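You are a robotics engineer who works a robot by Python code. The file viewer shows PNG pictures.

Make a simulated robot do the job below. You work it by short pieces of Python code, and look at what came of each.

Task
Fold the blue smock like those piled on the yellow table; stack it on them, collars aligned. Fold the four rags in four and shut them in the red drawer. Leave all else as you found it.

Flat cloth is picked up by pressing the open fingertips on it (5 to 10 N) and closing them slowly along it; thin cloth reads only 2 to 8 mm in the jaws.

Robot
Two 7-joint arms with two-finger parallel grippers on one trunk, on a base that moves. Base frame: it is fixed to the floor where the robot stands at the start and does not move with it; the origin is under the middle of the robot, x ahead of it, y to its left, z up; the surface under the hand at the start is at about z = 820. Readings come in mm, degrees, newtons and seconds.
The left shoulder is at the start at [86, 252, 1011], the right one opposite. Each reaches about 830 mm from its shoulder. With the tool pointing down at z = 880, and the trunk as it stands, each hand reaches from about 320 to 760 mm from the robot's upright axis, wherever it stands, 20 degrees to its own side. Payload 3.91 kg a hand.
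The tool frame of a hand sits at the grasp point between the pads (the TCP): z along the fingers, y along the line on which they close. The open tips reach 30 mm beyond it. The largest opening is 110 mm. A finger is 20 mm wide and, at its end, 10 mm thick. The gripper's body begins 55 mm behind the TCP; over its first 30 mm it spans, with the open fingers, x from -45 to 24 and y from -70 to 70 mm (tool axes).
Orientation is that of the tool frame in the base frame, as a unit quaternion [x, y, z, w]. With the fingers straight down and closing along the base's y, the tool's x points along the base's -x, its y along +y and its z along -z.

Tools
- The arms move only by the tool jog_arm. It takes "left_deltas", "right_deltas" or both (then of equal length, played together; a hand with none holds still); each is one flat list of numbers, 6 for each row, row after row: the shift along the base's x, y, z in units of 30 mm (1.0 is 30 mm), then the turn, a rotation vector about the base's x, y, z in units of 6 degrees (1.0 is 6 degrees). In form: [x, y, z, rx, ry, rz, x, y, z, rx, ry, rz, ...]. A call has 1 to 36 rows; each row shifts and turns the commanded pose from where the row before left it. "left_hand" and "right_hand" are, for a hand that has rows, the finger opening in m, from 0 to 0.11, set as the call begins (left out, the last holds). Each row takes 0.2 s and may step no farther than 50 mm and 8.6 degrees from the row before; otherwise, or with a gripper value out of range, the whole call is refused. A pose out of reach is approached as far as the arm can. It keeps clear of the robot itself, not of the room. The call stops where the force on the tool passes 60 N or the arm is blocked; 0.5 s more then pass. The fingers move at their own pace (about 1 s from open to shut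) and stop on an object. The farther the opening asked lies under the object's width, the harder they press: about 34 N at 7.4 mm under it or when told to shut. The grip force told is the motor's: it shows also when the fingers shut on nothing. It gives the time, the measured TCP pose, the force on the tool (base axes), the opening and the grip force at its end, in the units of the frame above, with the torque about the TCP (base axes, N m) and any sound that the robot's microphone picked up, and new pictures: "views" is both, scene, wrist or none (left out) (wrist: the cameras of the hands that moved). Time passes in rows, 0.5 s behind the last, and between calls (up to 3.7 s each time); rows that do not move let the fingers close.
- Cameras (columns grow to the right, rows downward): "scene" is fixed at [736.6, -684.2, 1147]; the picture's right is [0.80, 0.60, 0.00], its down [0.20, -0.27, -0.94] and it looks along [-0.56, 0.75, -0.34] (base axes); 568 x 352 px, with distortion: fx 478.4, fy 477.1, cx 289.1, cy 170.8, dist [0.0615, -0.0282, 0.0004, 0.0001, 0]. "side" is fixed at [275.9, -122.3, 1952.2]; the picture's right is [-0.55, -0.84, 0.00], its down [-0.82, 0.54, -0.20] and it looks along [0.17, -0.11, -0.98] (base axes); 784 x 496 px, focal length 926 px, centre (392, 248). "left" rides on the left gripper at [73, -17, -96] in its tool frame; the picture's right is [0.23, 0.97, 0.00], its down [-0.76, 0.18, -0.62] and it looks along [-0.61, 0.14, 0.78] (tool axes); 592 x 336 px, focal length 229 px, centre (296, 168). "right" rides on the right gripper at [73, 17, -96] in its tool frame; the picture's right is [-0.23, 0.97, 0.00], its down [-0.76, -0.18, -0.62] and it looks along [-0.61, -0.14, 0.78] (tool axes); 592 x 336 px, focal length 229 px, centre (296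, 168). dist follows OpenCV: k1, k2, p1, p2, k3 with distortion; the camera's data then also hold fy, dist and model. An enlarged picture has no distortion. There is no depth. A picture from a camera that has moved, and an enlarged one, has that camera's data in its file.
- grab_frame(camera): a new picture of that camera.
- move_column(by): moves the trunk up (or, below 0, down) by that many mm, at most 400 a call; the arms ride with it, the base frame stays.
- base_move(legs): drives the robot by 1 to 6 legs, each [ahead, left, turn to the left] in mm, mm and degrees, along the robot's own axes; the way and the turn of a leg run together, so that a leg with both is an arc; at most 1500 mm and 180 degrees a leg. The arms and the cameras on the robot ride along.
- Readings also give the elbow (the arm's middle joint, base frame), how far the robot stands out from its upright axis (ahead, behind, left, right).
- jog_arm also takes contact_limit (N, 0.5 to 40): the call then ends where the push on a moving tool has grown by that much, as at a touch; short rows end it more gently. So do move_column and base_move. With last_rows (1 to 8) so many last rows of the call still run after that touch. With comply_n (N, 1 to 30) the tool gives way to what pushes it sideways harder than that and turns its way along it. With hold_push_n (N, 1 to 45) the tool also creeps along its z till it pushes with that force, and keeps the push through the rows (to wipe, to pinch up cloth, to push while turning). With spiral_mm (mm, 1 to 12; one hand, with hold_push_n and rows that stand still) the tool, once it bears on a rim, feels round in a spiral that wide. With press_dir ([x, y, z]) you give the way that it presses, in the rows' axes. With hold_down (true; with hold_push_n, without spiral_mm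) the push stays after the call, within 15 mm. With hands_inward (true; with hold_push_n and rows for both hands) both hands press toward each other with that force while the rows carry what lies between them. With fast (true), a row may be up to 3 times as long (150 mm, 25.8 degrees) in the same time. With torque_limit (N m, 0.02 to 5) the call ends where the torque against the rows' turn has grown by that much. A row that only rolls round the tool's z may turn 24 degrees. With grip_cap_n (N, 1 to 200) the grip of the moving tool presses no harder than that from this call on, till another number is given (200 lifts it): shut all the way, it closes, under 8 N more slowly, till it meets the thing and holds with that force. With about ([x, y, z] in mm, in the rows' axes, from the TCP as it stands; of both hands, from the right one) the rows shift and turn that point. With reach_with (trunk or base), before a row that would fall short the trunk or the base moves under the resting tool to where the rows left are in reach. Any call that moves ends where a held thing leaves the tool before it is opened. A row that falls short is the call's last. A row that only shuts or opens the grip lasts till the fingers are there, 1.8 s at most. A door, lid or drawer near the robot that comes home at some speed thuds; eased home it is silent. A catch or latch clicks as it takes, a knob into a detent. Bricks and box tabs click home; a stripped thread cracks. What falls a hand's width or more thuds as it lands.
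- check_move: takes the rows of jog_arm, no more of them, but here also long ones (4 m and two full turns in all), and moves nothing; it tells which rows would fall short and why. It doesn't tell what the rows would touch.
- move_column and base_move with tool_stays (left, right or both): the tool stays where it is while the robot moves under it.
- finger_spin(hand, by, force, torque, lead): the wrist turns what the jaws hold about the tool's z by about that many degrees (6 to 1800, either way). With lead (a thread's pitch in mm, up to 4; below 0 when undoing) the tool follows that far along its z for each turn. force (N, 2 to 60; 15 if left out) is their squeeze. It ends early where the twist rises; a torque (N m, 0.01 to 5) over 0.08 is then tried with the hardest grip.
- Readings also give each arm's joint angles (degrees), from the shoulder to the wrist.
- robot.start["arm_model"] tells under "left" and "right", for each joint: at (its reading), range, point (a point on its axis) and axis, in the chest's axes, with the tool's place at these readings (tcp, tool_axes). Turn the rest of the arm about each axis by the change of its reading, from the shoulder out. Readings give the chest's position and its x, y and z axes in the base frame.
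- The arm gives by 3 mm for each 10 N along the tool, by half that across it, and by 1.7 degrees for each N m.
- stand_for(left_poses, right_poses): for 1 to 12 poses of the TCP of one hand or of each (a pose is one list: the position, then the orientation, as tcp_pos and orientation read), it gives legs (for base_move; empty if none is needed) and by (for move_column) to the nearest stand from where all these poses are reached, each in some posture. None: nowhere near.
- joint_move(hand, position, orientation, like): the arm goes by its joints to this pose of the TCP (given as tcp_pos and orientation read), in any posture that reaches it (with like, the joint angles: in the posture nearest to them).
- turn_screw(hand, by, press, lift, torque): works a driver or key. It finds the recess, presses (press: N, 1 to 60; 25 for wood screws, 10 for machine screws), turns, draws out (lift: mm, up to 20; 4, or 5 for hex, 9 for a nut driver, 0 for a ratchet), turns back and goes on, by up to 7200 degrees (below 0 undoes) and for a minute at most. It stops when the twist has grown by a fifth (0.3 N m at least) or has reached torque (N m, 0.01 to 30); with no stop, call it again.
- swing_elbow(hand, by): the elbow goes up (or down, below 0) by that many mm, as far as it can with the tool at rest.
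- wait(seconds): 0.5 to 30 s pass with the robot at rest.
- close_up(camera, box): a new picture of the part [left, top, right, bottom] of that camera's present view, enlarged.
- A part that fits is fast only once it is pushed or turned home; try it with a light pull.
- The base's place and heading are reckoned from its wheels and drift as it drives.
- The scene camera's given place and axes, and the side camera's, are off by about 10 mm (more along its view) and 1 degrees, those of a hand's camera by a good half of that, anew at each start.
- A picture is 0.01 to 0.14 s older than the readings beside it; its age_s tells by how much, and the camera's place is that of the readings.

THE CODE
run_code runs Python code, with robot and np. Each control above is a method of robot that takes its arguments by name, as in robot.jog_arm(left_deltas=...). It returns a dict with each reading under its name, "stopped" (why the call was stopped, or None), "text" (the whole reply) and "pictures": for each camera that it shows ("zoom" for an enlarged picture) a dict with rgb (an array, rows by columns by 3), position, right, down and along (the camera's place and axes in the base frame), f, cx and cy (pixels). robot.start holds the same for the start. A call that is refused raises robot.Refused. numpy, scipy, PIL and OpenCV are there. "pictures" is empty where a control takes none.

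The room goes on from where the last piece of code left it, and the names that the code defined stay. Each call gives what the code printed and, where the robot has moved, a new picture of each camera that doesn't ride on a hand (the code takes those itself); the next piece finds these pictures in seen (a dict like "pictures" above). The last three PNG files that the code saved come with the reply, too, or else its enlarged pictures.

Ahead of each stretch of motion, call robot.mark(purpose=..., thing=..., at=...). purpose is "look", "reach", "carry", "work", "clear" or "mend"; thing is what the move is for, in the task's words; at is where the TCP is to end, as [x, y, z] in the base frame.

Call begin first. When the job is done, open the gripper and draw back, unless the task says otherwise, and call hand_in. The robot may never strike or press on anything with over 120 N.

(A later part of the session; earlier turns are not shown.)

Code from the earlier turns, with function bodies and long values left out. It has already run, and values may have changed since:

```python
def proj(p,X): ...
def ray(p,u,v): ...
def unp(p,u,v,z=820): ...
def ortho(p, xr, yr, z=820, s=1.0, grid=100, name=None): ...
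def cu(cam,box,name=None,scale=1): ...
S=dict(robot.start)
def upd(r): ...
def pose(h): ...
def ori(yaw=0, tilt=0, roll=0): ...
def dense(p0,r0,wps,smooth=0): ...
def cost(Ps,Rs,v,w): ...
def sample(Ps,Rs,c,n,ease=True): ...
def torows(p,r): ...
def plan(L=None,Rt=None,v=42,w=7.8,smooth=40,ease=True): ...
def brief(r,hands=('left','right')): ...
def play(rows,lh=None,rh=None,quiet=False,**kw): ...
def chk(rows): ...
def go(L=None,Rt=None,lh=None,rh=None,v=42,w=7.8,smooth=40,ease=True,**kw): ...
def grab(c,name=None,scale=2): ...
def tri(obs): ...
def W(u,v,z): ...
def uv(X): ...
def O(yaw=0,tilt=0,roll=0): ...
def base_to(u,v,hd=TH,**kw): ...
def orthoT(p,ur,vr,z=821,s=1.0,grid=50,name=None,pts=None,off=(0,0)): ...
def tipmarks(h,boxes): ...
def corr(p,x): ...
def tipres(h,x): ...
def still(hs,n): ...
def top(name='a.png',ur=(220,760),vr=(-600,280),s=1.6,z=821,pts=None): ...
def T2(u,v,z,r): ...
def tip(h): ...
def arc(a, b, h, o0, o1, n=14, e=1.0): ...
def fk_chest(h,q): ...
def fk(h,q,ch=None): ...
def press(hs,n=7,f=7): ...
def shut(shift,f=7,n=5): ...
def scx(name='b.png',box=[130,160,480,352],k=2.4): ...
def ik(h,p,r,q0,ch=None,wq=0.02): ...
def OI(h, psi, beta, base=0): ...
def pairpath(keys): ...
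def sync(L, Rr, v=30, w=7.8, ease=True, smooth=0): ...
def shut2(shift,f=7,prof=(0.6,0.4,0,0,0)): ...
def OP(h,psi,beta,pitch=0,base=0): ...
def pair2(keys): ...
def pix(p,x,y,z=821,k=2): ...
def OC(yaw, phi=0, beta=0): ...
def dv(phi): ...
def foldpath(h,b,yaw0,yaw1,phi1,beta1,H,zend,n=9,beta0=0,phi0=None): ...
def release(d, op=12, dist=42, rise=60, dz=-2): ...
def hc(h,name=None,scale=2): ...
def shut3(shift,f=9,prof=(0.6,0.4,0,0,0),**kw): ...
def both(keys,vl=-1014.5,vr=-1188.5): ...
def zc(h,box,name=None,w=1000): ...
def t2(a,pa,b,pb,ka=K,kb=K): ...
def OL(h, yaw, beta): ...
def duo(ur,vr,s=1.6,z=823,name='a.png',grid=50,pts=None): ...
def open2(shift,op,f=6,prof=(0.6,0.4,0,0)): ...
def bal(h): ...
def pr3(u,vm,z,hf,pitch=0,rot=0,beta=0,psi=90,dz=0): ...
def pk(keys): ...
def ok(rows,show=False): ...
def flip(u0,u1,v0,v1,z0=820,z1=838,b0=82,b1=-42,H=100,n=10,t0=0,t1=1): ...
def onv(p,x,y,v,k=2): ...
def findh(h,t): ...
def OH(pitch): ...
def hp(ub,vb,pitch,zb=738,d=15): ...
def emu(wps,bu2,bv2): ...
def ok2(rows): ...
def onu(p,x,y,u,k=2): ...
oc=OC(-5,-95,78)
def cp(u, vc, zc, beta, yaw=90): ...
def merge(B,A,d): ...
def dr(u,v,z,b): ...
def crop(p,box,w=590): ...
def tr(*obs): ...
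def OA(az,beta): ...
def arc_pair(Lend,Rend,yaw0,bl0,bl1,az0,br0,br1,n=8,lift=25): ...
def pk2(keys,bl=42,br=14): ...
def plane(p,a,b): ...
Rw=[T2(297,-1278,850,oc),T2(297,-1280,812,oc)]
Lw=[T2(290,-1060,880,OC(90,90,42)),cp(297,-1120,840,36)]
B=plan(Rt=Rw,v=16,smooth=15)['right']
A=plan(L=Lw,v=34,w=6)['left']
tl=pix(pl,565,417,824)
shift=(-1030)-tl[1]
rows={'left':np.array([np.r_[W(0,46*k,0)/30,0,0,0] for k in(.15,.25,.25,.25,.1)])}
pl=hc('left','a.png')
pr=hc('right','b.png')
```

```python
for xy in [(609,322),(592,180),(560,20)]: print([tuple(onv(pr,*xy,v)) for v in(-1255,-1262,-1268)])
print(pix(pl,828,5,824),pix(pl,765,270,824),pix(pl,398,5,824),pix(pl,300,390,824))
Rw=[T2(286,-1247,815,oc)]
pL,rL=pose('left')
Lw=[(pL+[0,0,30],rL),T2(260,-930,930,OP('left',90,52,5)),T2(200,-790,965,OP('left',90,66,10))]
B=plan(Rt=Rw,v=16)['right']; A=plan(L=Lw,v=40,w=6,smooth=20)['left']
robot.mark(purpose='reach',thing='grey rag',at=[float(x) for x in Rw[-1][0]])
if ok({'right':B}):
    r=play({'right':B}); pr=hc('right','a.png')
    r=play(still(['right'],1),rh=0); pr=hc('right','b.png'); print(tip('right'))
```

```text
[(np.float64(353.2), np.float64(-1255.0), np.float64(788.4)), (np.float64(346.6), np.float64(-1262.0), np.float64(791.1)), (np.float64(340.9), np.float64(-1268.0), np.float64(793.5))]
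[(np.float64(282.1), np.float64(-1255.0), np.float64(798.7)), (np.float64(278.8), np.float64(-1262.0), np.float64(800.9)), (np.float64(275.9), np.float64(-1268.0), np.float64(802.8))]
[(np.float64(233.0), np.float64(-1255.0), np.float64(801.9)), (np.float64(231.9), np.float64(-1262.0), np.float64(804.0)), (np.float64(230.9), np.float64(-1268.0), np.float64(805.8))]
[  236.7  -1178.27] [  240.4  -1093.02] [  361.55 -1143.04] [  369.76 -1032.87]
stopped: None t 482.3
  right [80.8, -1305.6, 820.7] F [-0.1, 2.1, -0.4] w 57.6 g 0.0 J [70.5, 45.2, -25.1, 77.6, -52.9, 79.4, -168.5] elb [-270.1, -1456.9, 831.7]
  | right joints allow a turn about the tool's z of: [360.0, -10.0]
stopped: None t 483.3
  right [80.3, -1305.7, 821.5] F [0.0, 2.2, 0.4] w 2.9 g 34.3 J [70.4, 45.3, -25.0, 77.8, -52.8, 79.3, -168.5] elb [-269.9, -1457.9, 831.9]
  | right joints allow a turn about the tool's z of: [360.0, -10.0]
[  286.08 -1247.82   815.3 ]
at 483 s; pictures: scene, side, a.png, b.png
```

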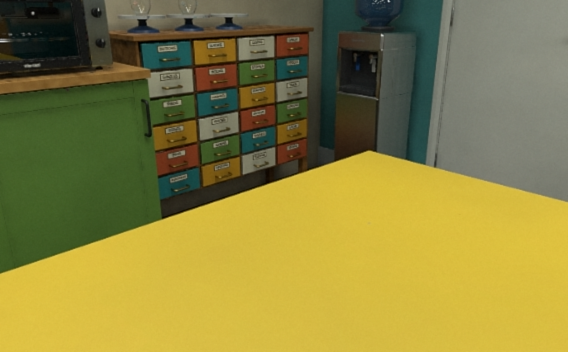

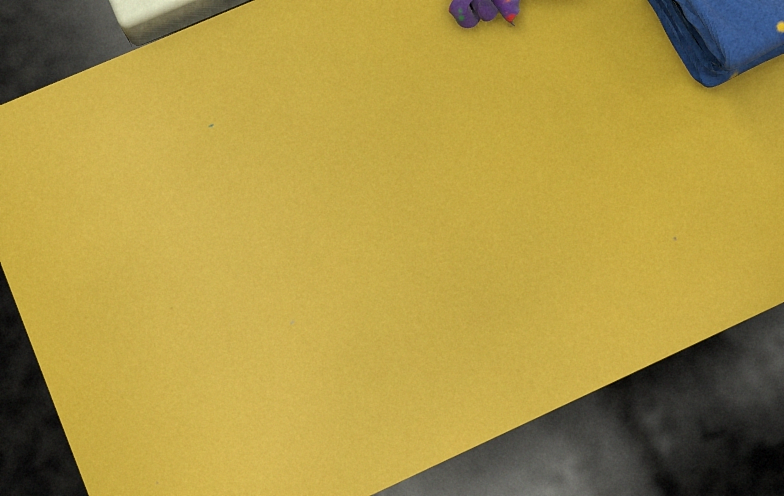

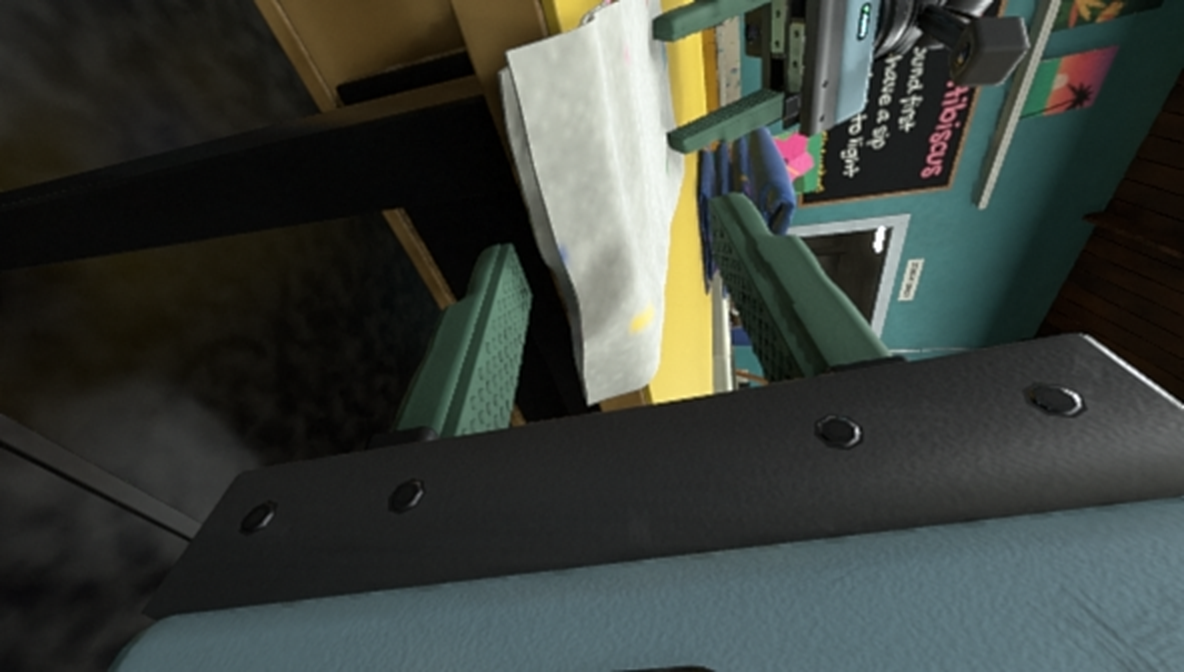

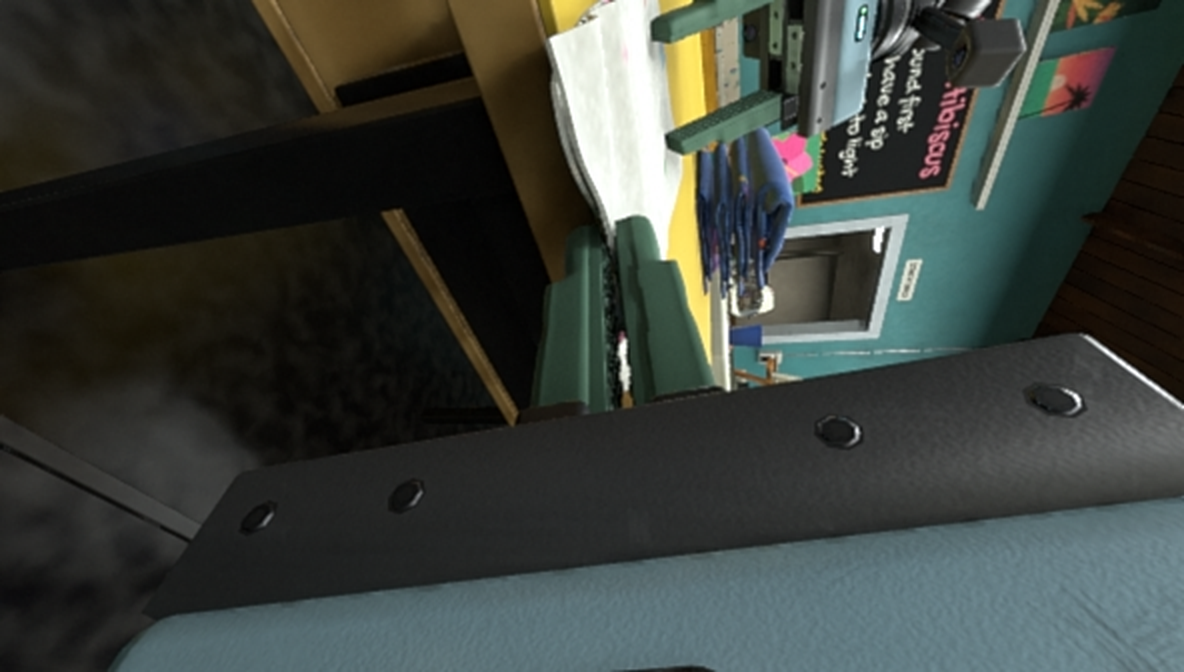

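```python
def flip2(u0,u1,v0,v1,z0,z1,H,t1,n=9):
    out=[]
    for t in np.linspace(0,t1,n+1)[1:]:
        s=(1-np.cos(np.pi*t))/2; b=np.interp(t,[0,.12,.5,.78,1],[78,68,2,-26,-32])
        out.append(dr(u0+(u1-u0)*s,v0+(v1-v0)*s,z0+(z1-z0)*s+H*np.sin(np.pi*t),b))
    return out
fl=[T2(286,-1249,828,OC(-3,-93,77))]+flip2(286,295,-1247,-1044,822,838,98,0.8)
B=plan(Rt=fl,v=30,w=7,smooth=10)['right']; A=plan(L=Lw,v=42,w=6,smooth=20)['left']
rows=merge(A,B,2); print(len(A),len(B))
if ok(rows):
    robot.mark(purpose='work',thing='grey rag',at=[float(x) for x in fl[-1][0]])
    r=play(rows)
    pl=hc('left'); pr=hc('right','b.png'); zb=zc('left',[190,0,330,80],'a.png'); print(tip('left'),tip('right'))
    duo((180,420),(-1260,-960),s=2,z=824,name='c.png')
```

```text
10 17
stopped: None t 487.6
  left [76.5, -784.3, 974.7] F [0.3, -0.4, 0.0] w 49.9 g 0.1 J [101.9, 71.7, -55.7, 109.3, -40.0, 62.3, -68.6] elb [-144.0, -425.1, 980.1]
  right [127.2, -1082.5, 920.3] F [-0.3, 0.1, -0.5] w 2.9 g 33.9 J [143.3, -1.8, -107.0, 62.1, -79.3, 106.8, -121.4] elb [-75.9, -1218.1, 1110.0]
  | left joints allow a turn about the tool's z of: [110.0, -250.0] | right joints allow a turn about the tool's z of: [300.0, -50.0]
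[ 200.34 -789.98  962.45] [  295.06 -1062.73   893.49]
at 488 s; pictures: scene, side, b.png, a.png, c.png
```

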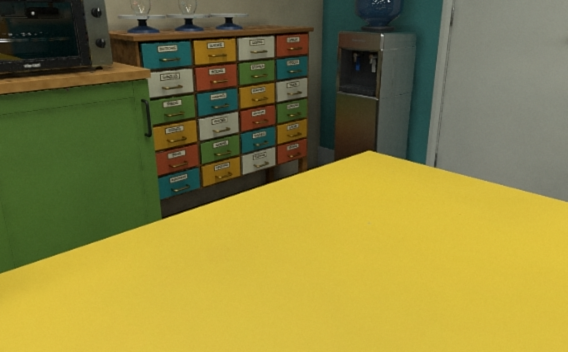

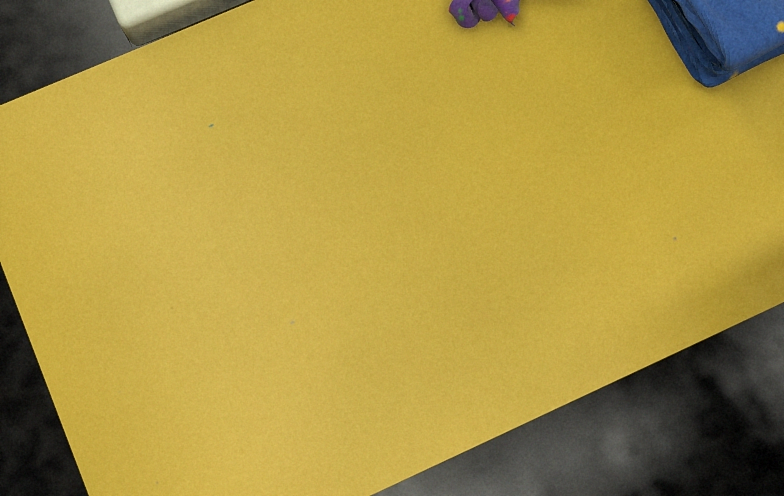

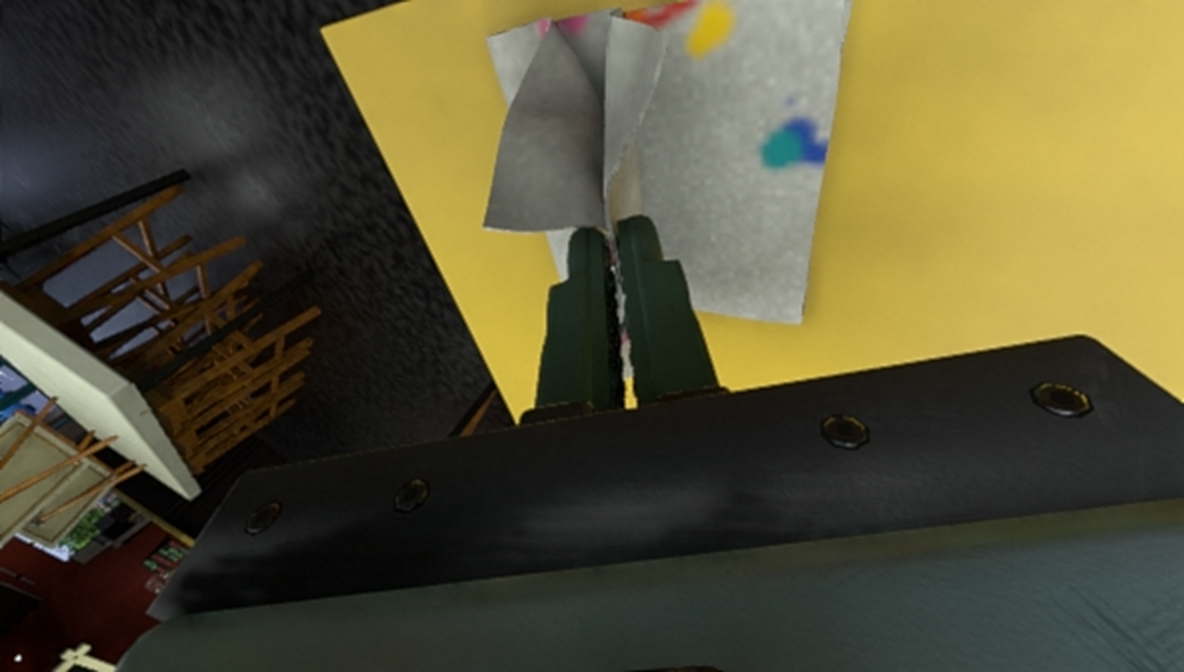

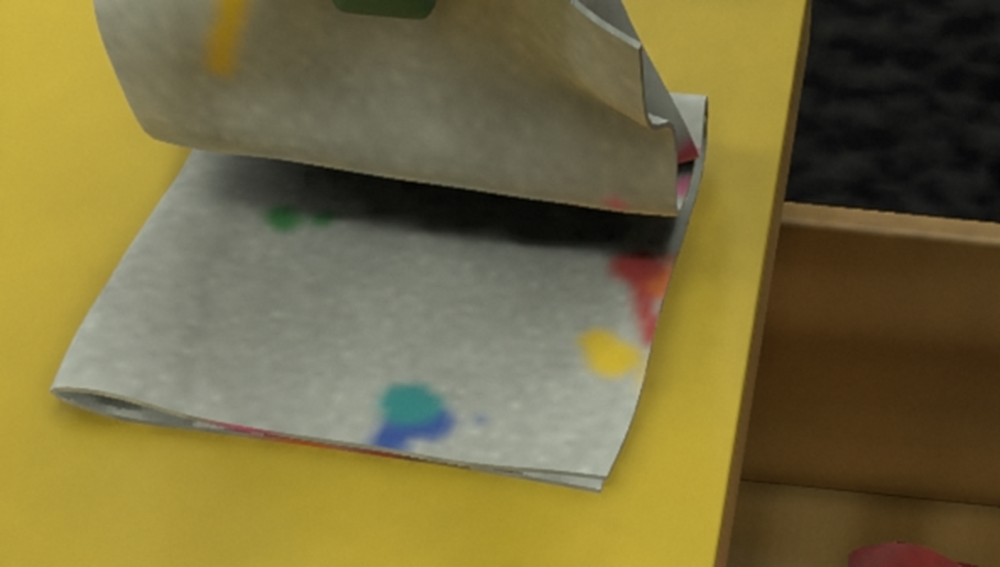

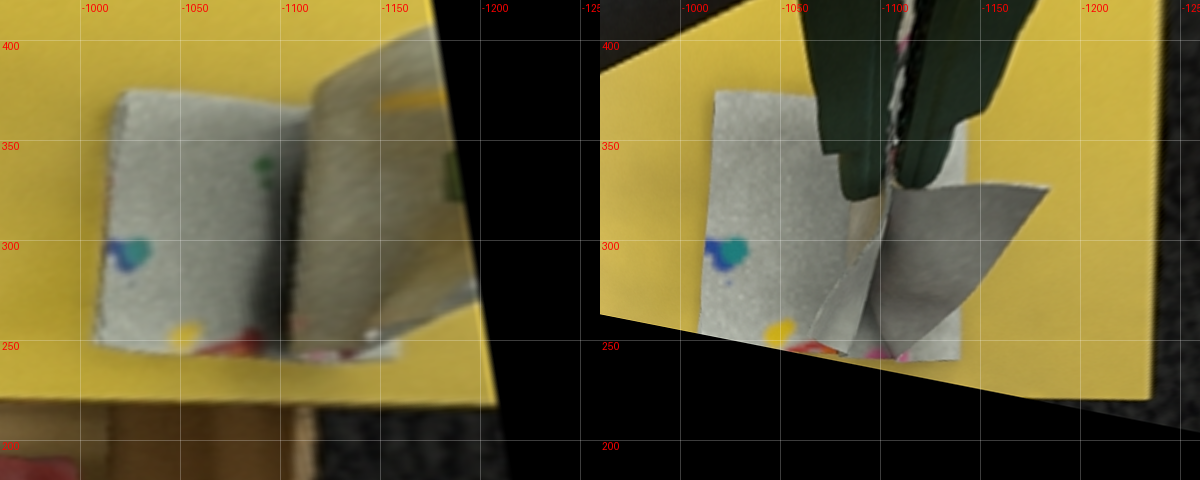

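```python
Rw=[dr(298,-1044,868,-29),dr(300,-1037,839,-32)]
rows=plan(Rt=Rw,v=16,w=6,smooth=15)
if ok(rows):
    robot.mark(purpose='work',thing='grey rag',at=[float(x) for x in Rw[-1][0]])
    r=play(rows)
    zb=zc('left',[190,0,330,80],'a.png'); pr=hc('right'); za=zc('right',[160,0,390,160],'b.png',w=1100); print(tip('right'))
```

```text
stopped: None t 489.6
  right [136.2, -1055.9, 864.3] F [-0.2, 0.1, -0.4] w 2.9 g 33.9 J [138.5, -11.3, -114.5, 51.9, -79.2, 104.8, -123.3] elb [-70.1, -1166.0, 1076.9]
  | right joints allow a turn about the tool's z of: [0.0, -40.0]
[  299.56 -1037.31   838.74]
at 490 s; pictures: scene, side, a.png, b.png
```

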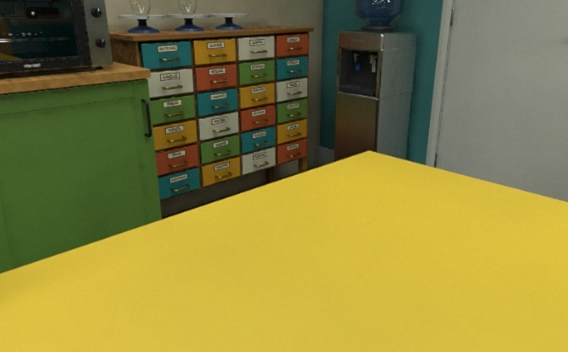

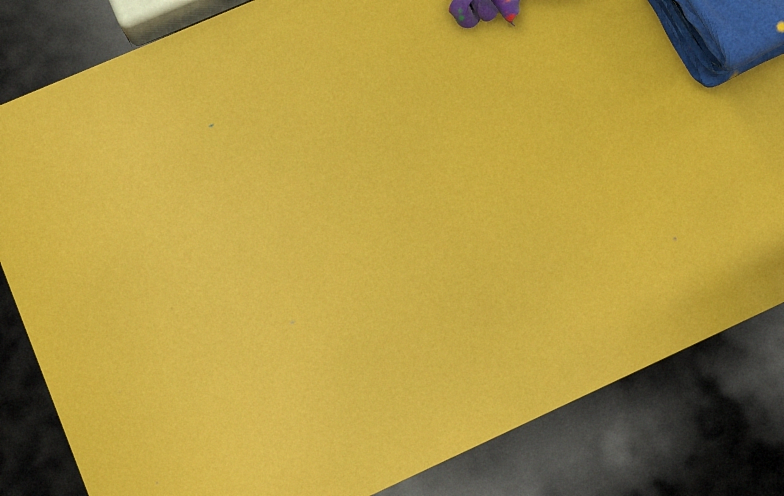

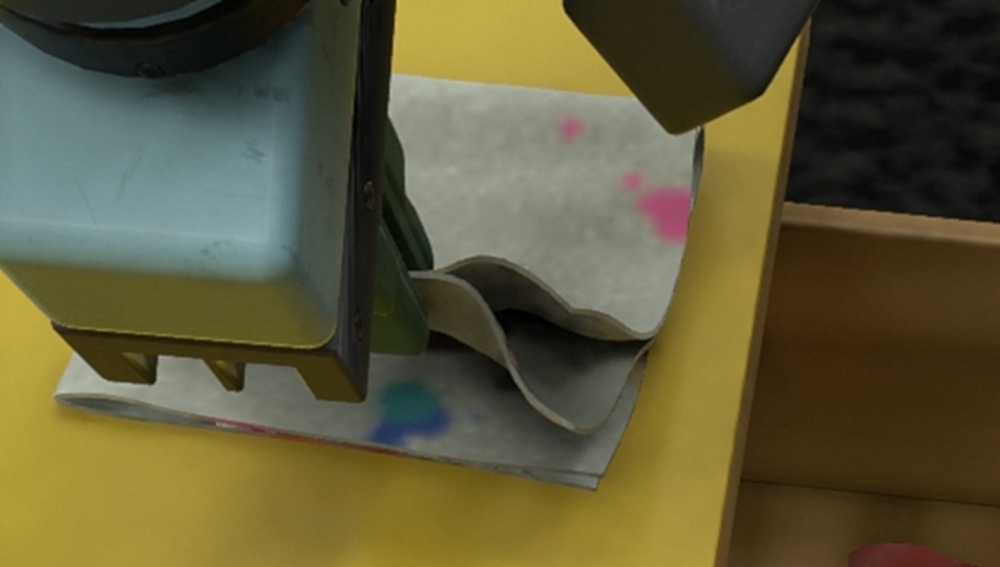

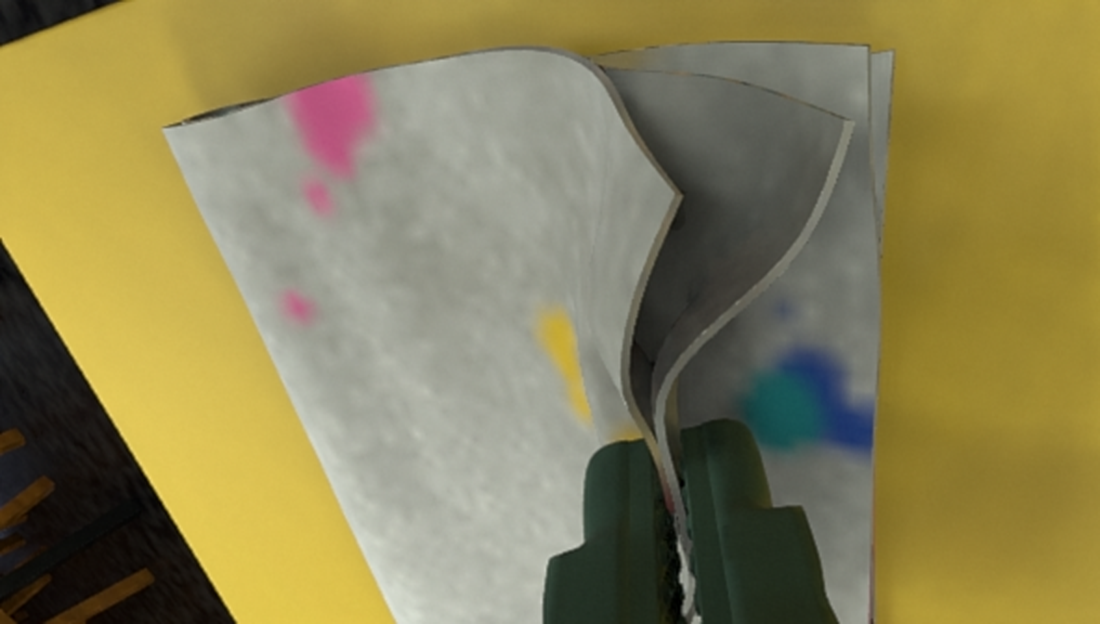

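```python
robot.mark(purpose='clear',thing='grey rag',at=[float(x) for x in dr(300,-1012,866,-22)[0]])
r=play({'right':np.array([[0,0,2/30,0,0,0],[0,0,1/30,0,0,0],np.zeros(6)])},rh=34)
zb=zc('left',[190,0,330,80],'a.png')
rows=sync(None,[dr(300,-1020,846,-27),dr(300,-1012,866,-22)],v=11,w=3)
if ok(rows):
    r=play(rows)
    zb=zc('left',[190,0,330,80],'c.png'); pr=hc('right','b.png'); print(tip('right'))
```

```text
stopped: None t 490.5
  right [136.4, -1055.7, 866.9] F [-0.1, -0.1, -0.4] w 33.8 g 0.1 J [137.1, -10.7, -111.3, 51.7, -82.4, 106.6, -123.2] elb [-68.2, -1169.1, 1072.0]
  | right joints allow a turn about the tool's z of: [50.0, -40.0]
stopped: None t 492.0
  right [139.5, -1034.9, 894.5] F [0.1, 0.1, -0.1] w 33.8 g 0.0 J [139.3, -8.7, -105.8, 52.8, -79.7, 103.6, -122.5] elb [-70.1, -1178.8, 1087.1]
  | right joints allow a turn about the tool's z of: [150.0, -50.0]
[  299.8  -1011.72   866.75]
at 492 s; pictures: scene, side, a.png, c.png, b.png
```

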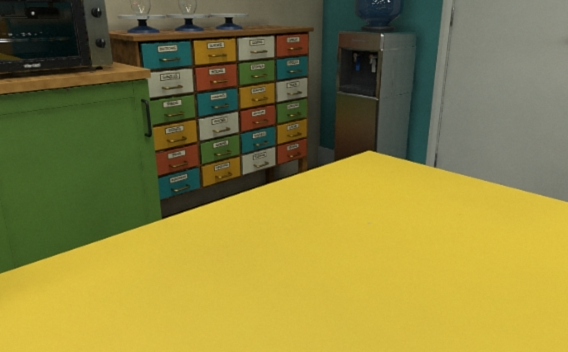

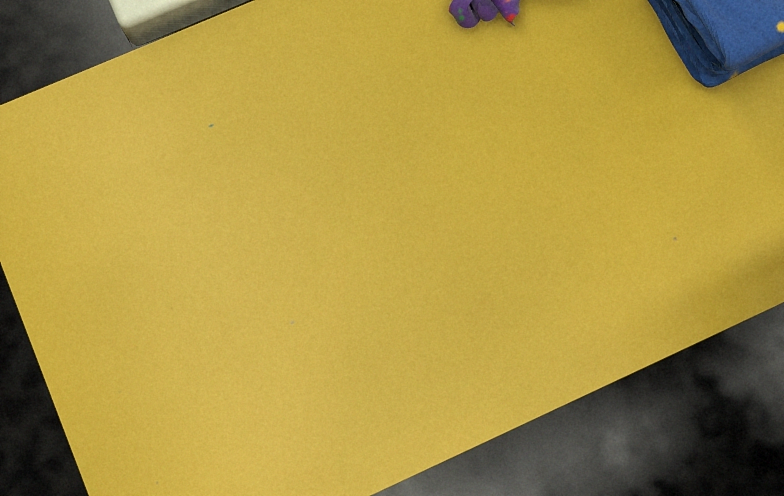

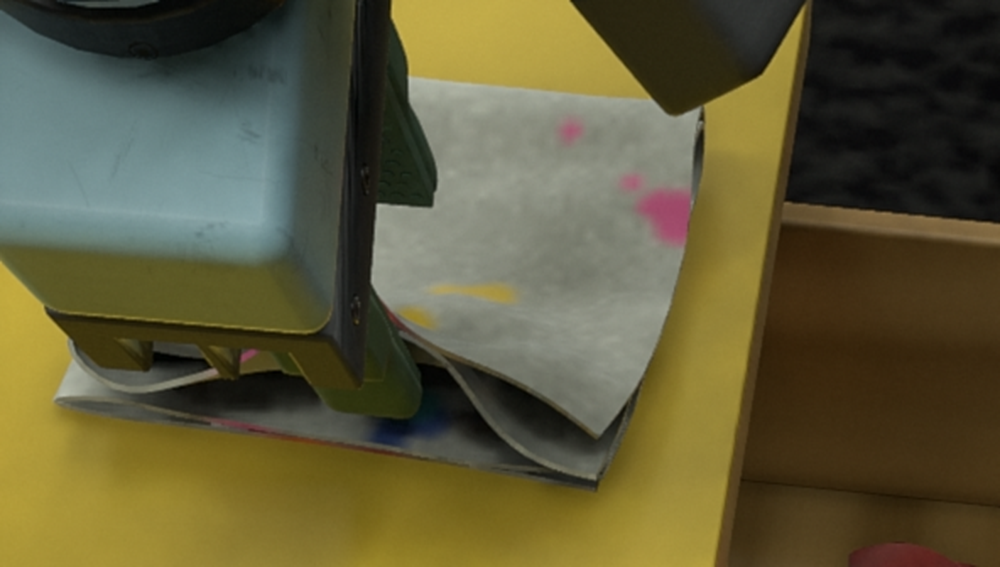

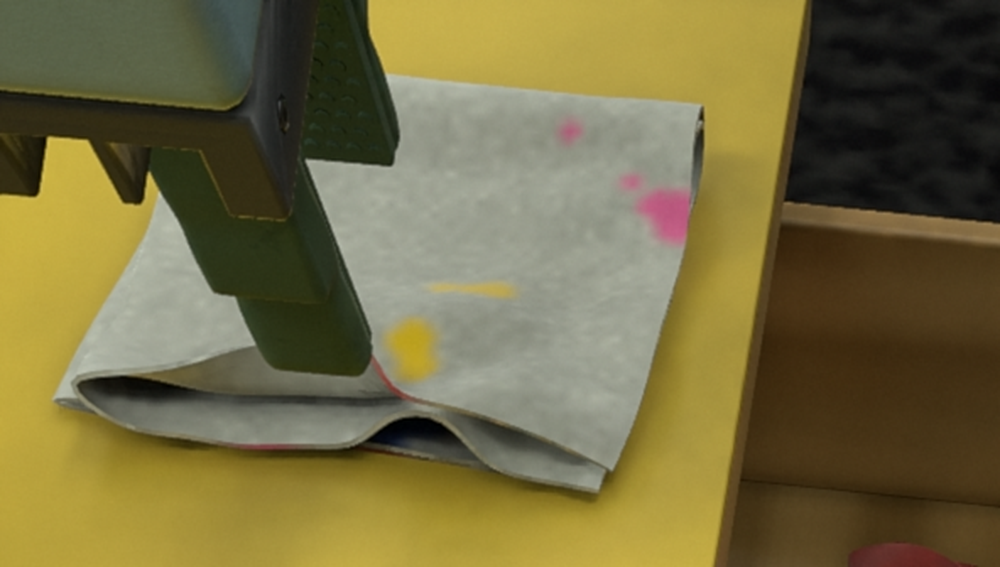

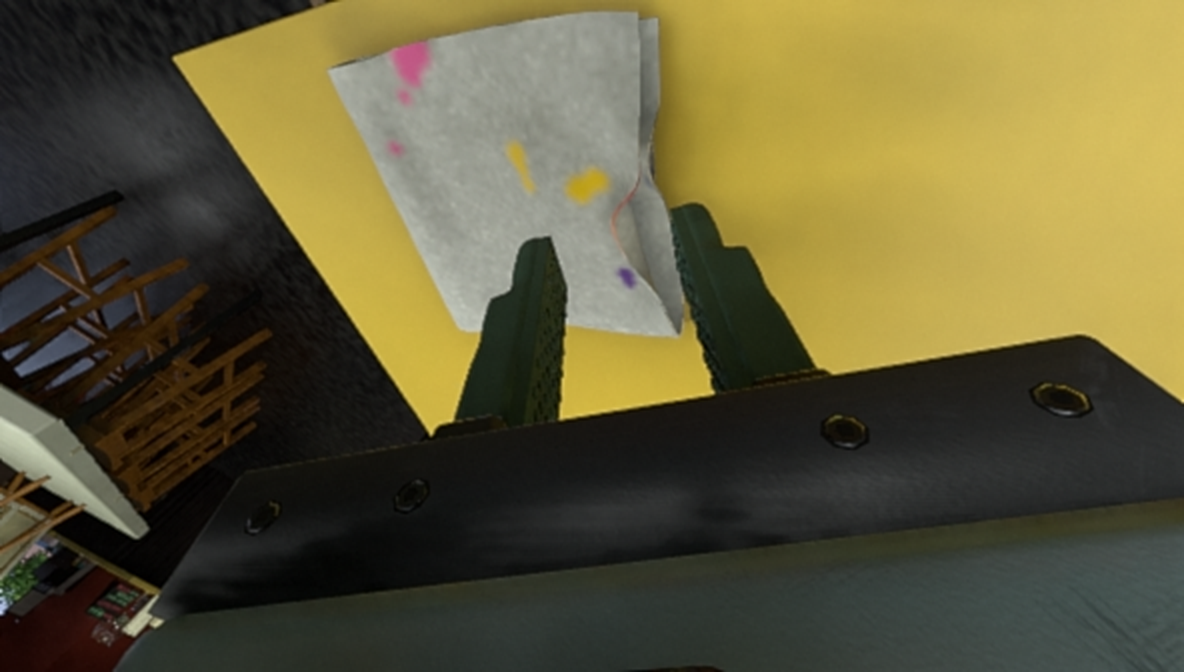

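```python
print([tuple(pix(pr,*xy,z).round()) for xy,z in [((329,69),834),((460,330),834),((658,18),823),((682,333),826)]])
Rw=[dr(302,-1080,895,2),dr(303,-1200,895,40),T2(304,-1305,855,OC(-4,-94,70)),T2(304,-1318,822,oc)]
Lw=[T2(270,-920,925,OC(90,90,48)),T2(304,-1040,872,OC(90,90,38)),cp(308,-1066,833,36)]
B=plan(Rt=Rw,v=36,w=7.5,smooth=25)['right']; A=plan(L=Lw,v=34,w=6,smooth=25)['left']
n=max(len(B),len(A)+7); rows={'right':np.vstack([B,np.zeros((n-len(B),6))]),'left':np.vstack([np.zeros((n-len(A),6)),A])}; print(len(A),len(B),n)
if ok(rows):
    robot.mark(purpose='reach',thing='grey rag',at=[float(x) for x in Lw[-1][0]])
    r=play(rows,lh=54,rh=58)
    pl=hc('left','a.png'); pr=hc('right','b.png'); print(tip('left'),tip('right'))
```

```text
[(np.float64(240.0), np.float64(-1127.0)), (np.float64(369.0), np.float64(-1132.0)), (np.float64(249.0), np.float64(-1003.0)), (np.float64(367.0), np.float64(-1009.0))]
12 15 19
stopped: None t 496.4
  right [87.0, -1378.6, 828.0] F [-0.1, 2.2, -0.5] w 57.8 g 0.1 J [76.1, 43.3, -19.0, 61.7, -56.4, 93.6, -172.2] elb [-247.0, -1455.0, 845.0]
  left [139.1, -1091.9, 862.6] F [0.1, -0.5, 0.2] w 53.9 g 0.1 J [119.6, 14.5, -81.0, 74.9, -78.0, 65.1, -33.6] elb [16.9, -706.9, 987.9]
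  | left joints allow a turn about the tool's z of: [140.0, -250.0] | right joints allow a turn about the tool's z of: [360.0, 0.0]
[  308.22 -1074.34   838.34] [  304.07 -1318.78   821.77]
at 496 s; pictures: scene, side, a.png, b.png
```

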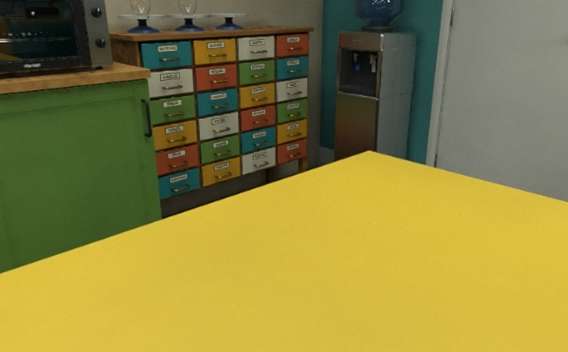

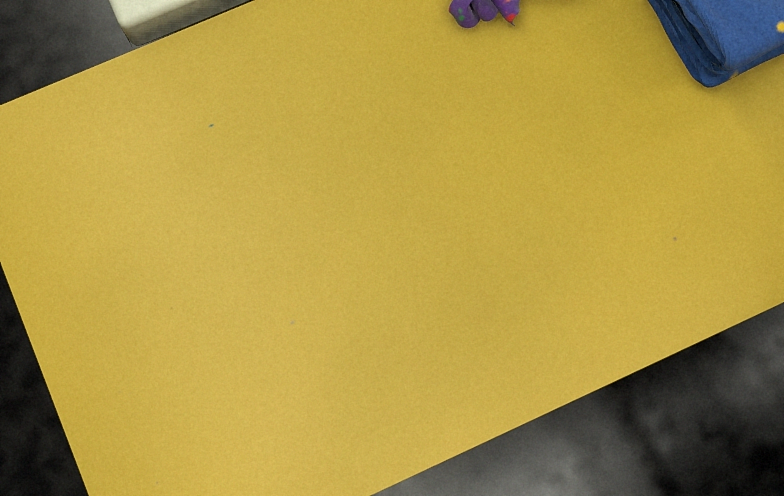

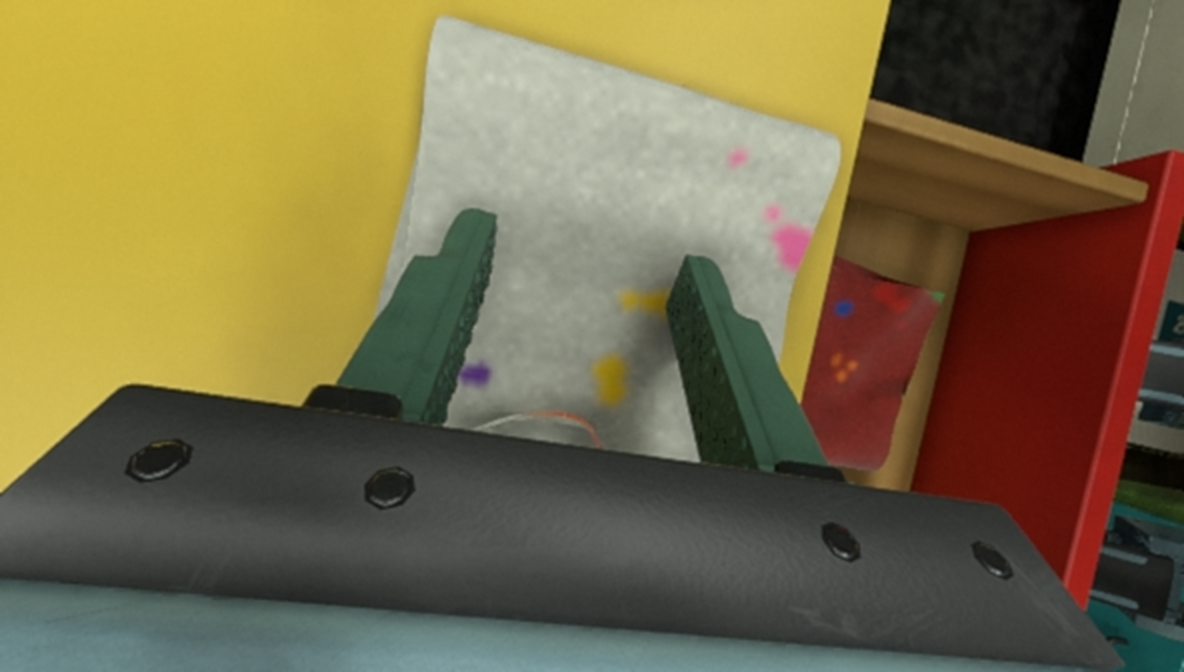

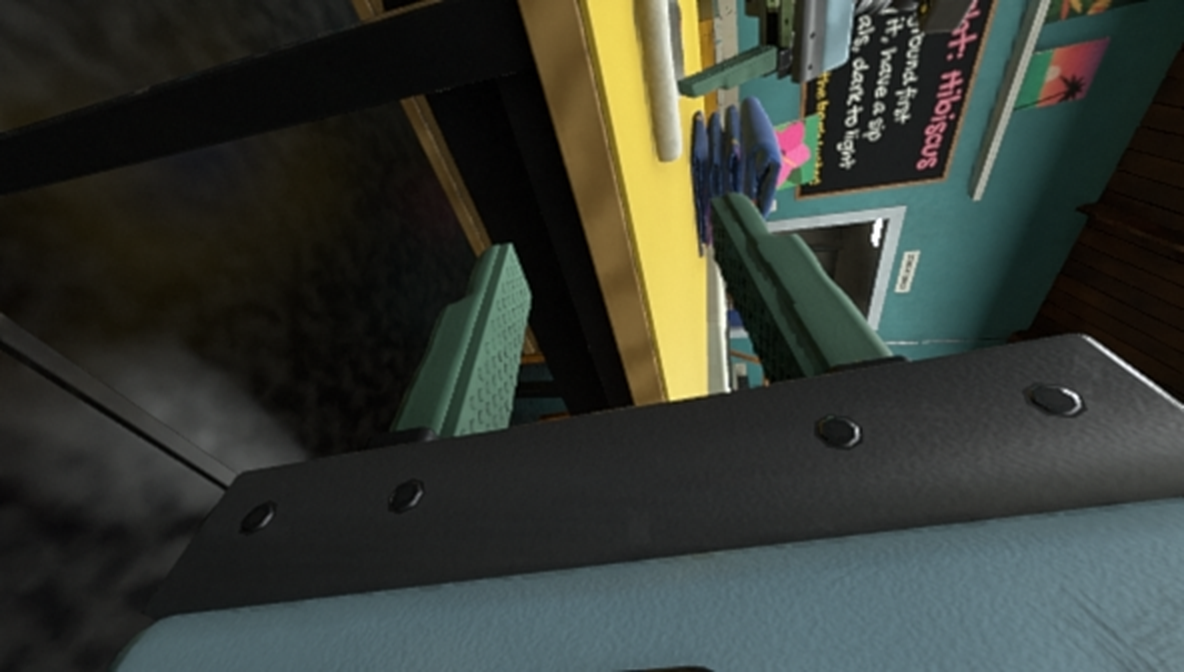

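```python
print(pix(pl,440,17,832),pix(pl,838,140,832))
robot.mark(purpose='work',thing='grey rag',at=[float(x) for x in cp(308,-1208,824,36)[0]])
r=play(plan(L=[cp(308,-1066,825,36)],v=10),quiet=True)
r=play(still(['left'],3),hold_push_n=5,press_dir=[0,0,-1]); print(tip('left'))
prof=np.array([.5,1,1,1,1,1,1,.5]); prof/=prof.sum()
rows={'left':np.array([np.r_[W(0,-141*k,0)/30,0,0,0] for k in prof])}
if r['left_force'][2]>2.5 and ok(rows):
    r=play(rows,hold_push_n=5,press_dir=[0,0,-1]); print(tip('left'))
    pl=hc('left','a.png'); pr=hc('right','b.png')
```

```text
[  362.6  -1135.89] [  233.8  -1130.81]
stopped: None t 497.9
  left [138.8, -1091.0, 851.5] F [0.0, 0.6, 5.5] w 53.8 g 0.1 J [118.5, 14.8, -81.3, 75.1, -78.6, 64.1, -34.1] elb [17.0, -706.1, 981.0]
  | left joints allow a turn about the tool's z of: [130.0, -250.0]
[  307.82 -1073.6    827.31]
Traceback (most recent call last):
  File "code193", line 7, in <module>
    if r['left_force'][2]>2.5 and ok(rows):
       ~^^^^^^^^^^^^^^
KeyError: 'left_force'
at 498 s; pictures: scene, side
```

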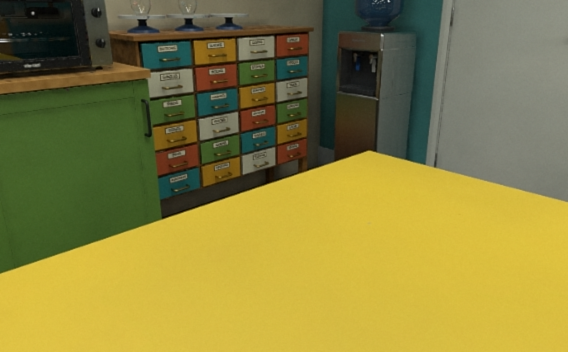

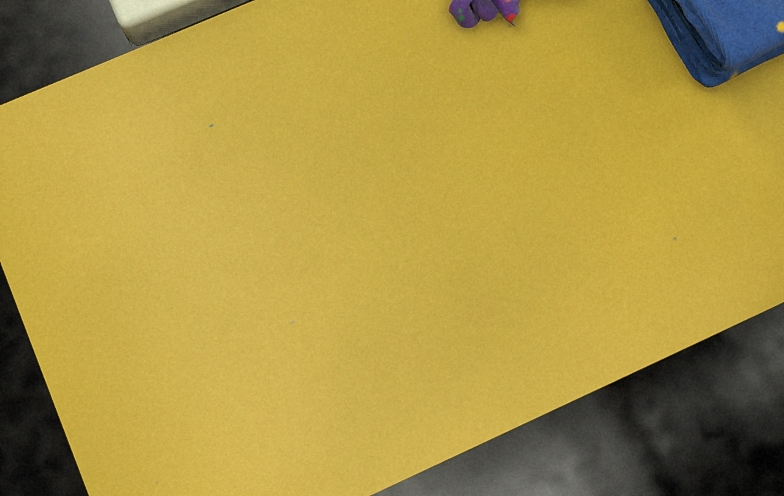

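```python
rows={'left':np.array([np.r_[W(0,-140*k,0)/30,0,0,0] for k in prof])}
if ok(rows):
    r=play(rows,hold_push_n=5,press_dir=[0,0,-1]); print(tip('left'))
    pl=hc('left','a.png'); pr=hc('right','b.png')
print([k for k in r if k not in('text','pictures')])
```

```text
stopped: None t 500.0
  left [117.1, -1228.2, 852.0] F [0.0, 1.0, 4.3] w 53.9 g 0.0 J [119.9, -10.1, -81.4, 48.7, -79.7, 63.5, -36.1] elb [-11.8, -846.0, 989.9]
  | left joints allow a turn about the tool's z of: [130.0, -210.0]
[  307.84 -1212.44   827.76]
['stopped', 'clock', 'left_tcp_pos', 'left_orientation', 'left_contact_force', 'left_moment', 'left_gripper_width', 'left_grasp_force', 'left_joint angles', 'left_elbow', 'right_tcp_pos', 'right_orientation', 'right_contact_force', 'right_moment', 'right_gripper_width', 'right_grasp_force', 'right_joint angles', 'right_elbow', "left joints allow a turn about the tool's z of", 'trunk travel left (down, up)', 'robot x, y, heading', 'stands out', 'chest position', 'chest axes']
at 500 s; pictures: scene, side, a.png, b.png
```

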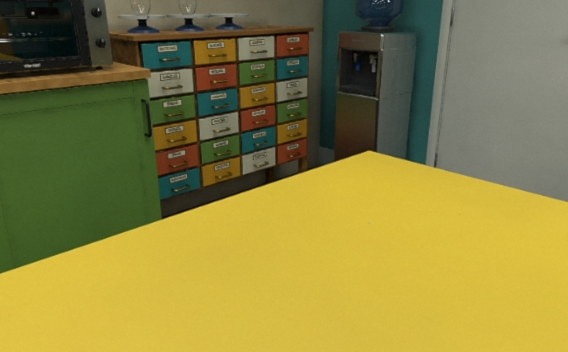

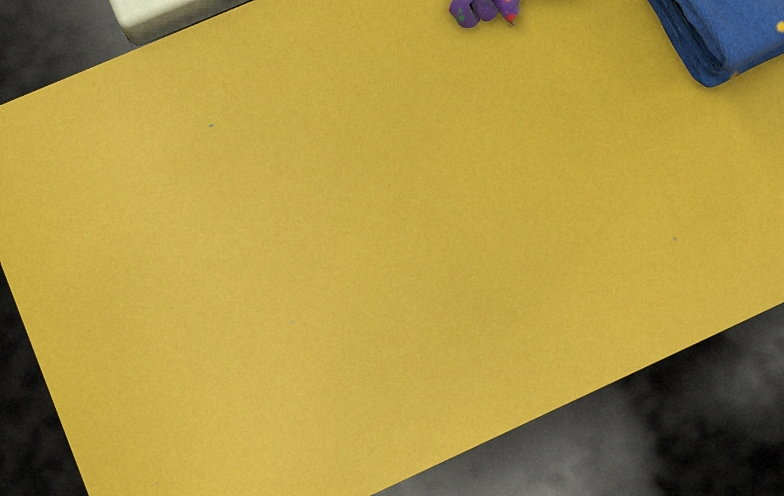

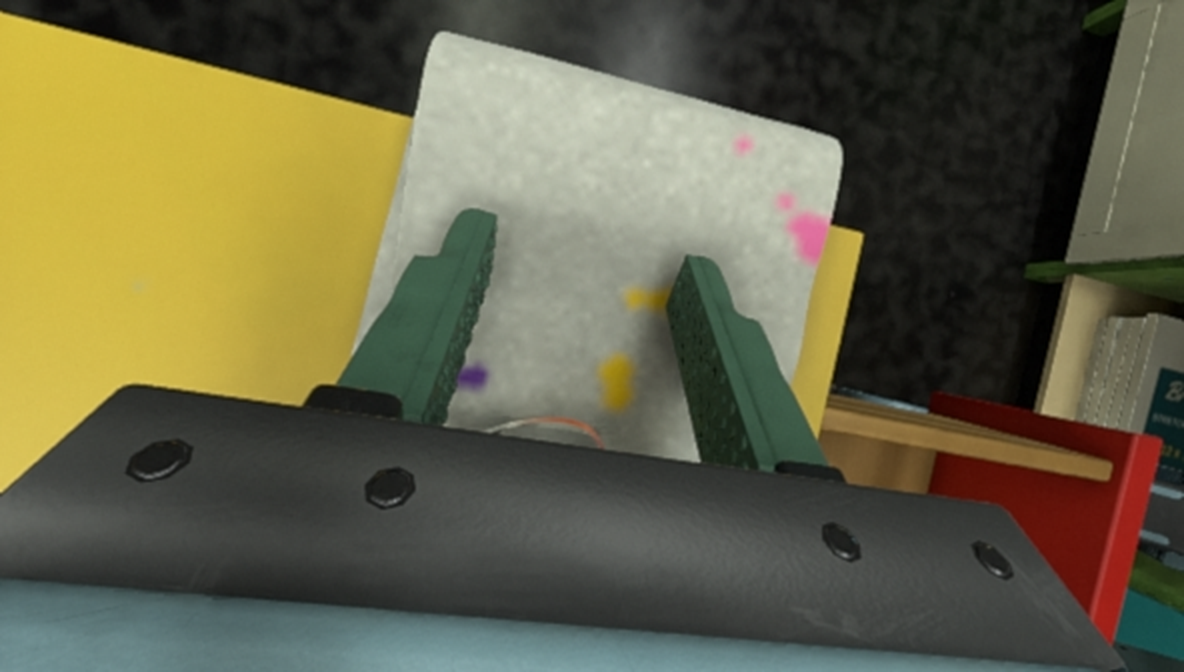

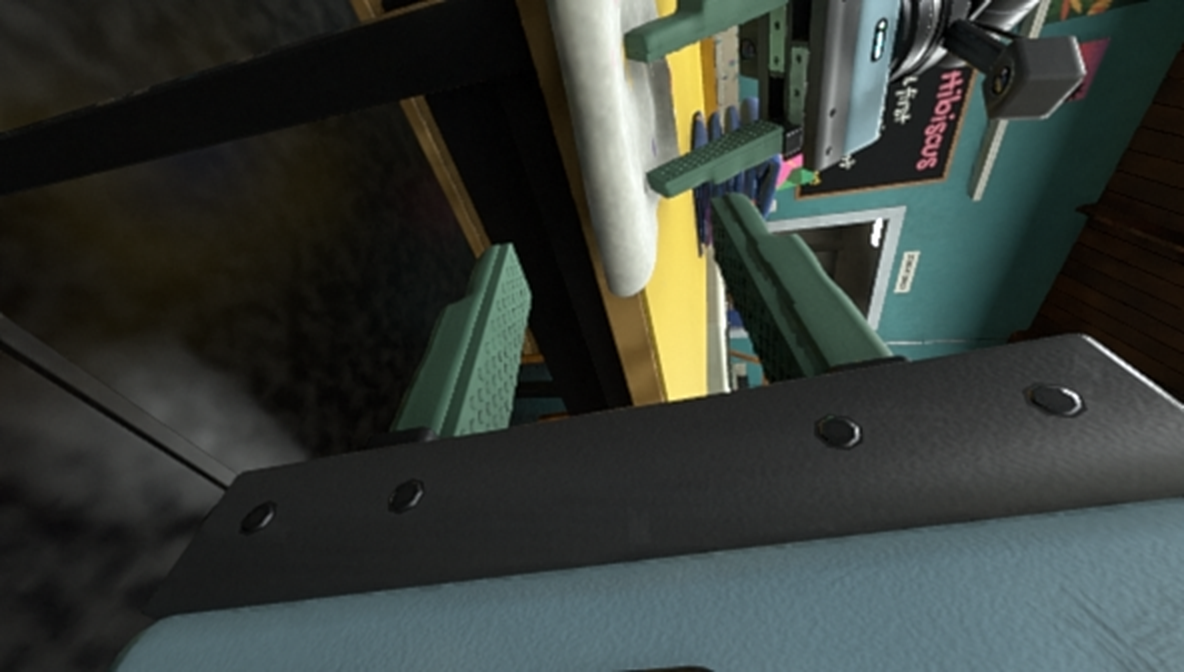

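```python
Rw=[T2(300,-1250,818,oc)]
robot.mark(purpose='reach',thing='grey rag',at=[float(x) for x in Rw[-1][0]])
r=go(Rt=Rw,v=20,quiet=True)
r=play(still(['right'],1),rh=0); pr=hc('right','b.png'); pl=hc('left','a.png'); print(tip('right'))
bu,bv=uv(list(S['robot x, y, heading'][:2])+[0])[:2]; print(bu,bv)
lift=[T2(298,-1256,850,OC(-4,-94,72)),dr(270,-1240,925,50),dr(200,-1130,955,30)]
drape=[dr(146,-800,950,28),dr(146,-690,900,26),dr(146,-682,868,28),dr(146,-740,828,32),dr(146,-790,762,34),dr(146,-822,714,32)]
for b2 in (-1000,-900,-850,-800):
    rows=plan(Rt=lift+emu(drape,bu,b2),v=48,w=8); print(b2,len(rows['right']),ok2(rows))
```

```text
stopped: None t 502.5
  right [93.1, -1310.2, 824.6] F [-0.3, 1.9, -0.5] w 4.1 g 34.3 J [71.4, 40.7, -19.6, 74.1, -58.5, 83.9, -167.2] elb [-254.0, -1442.0, 823.1]
  | right joints allow a turn about the tool's z of: [360.0, -10.0]
[  299.53 -1250.28   818.35]
-283.1975413540979 -999.7099442193191
-1000 22 right hand would fall short: row 10, 11, 12, 13, 14, 15, 16, 17, 18, 19, 20, 21, 22 (row 10: the arm would meet the other arm; short by 7.0 mm and 0.0 degrees; another po
-900 20 right hand would fall short: row 11, 12, 13, 14, 15, 16, 17, 18, 19, 20 (row 11: the arm would meet the other arm; short by 18.0 mm and 0.0 degrees; another posture of th
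-850 19 right hand would fall short: row 12, 13, 14, 15, 16, 17, 18, 19 (row 12: the arm would meet the other arm; short by 47.0 mm and 1.0 degrees; another posture of the arm re
-800 18 right hand would fall short: row 11, 12, 13 (row 11: the arm would meet the other arm; short by 7.0 mm and 0.0 degrees; another posture of the arm reaches the last pose;
at 503 s; pictures: scene, side, b.png, a.png
```

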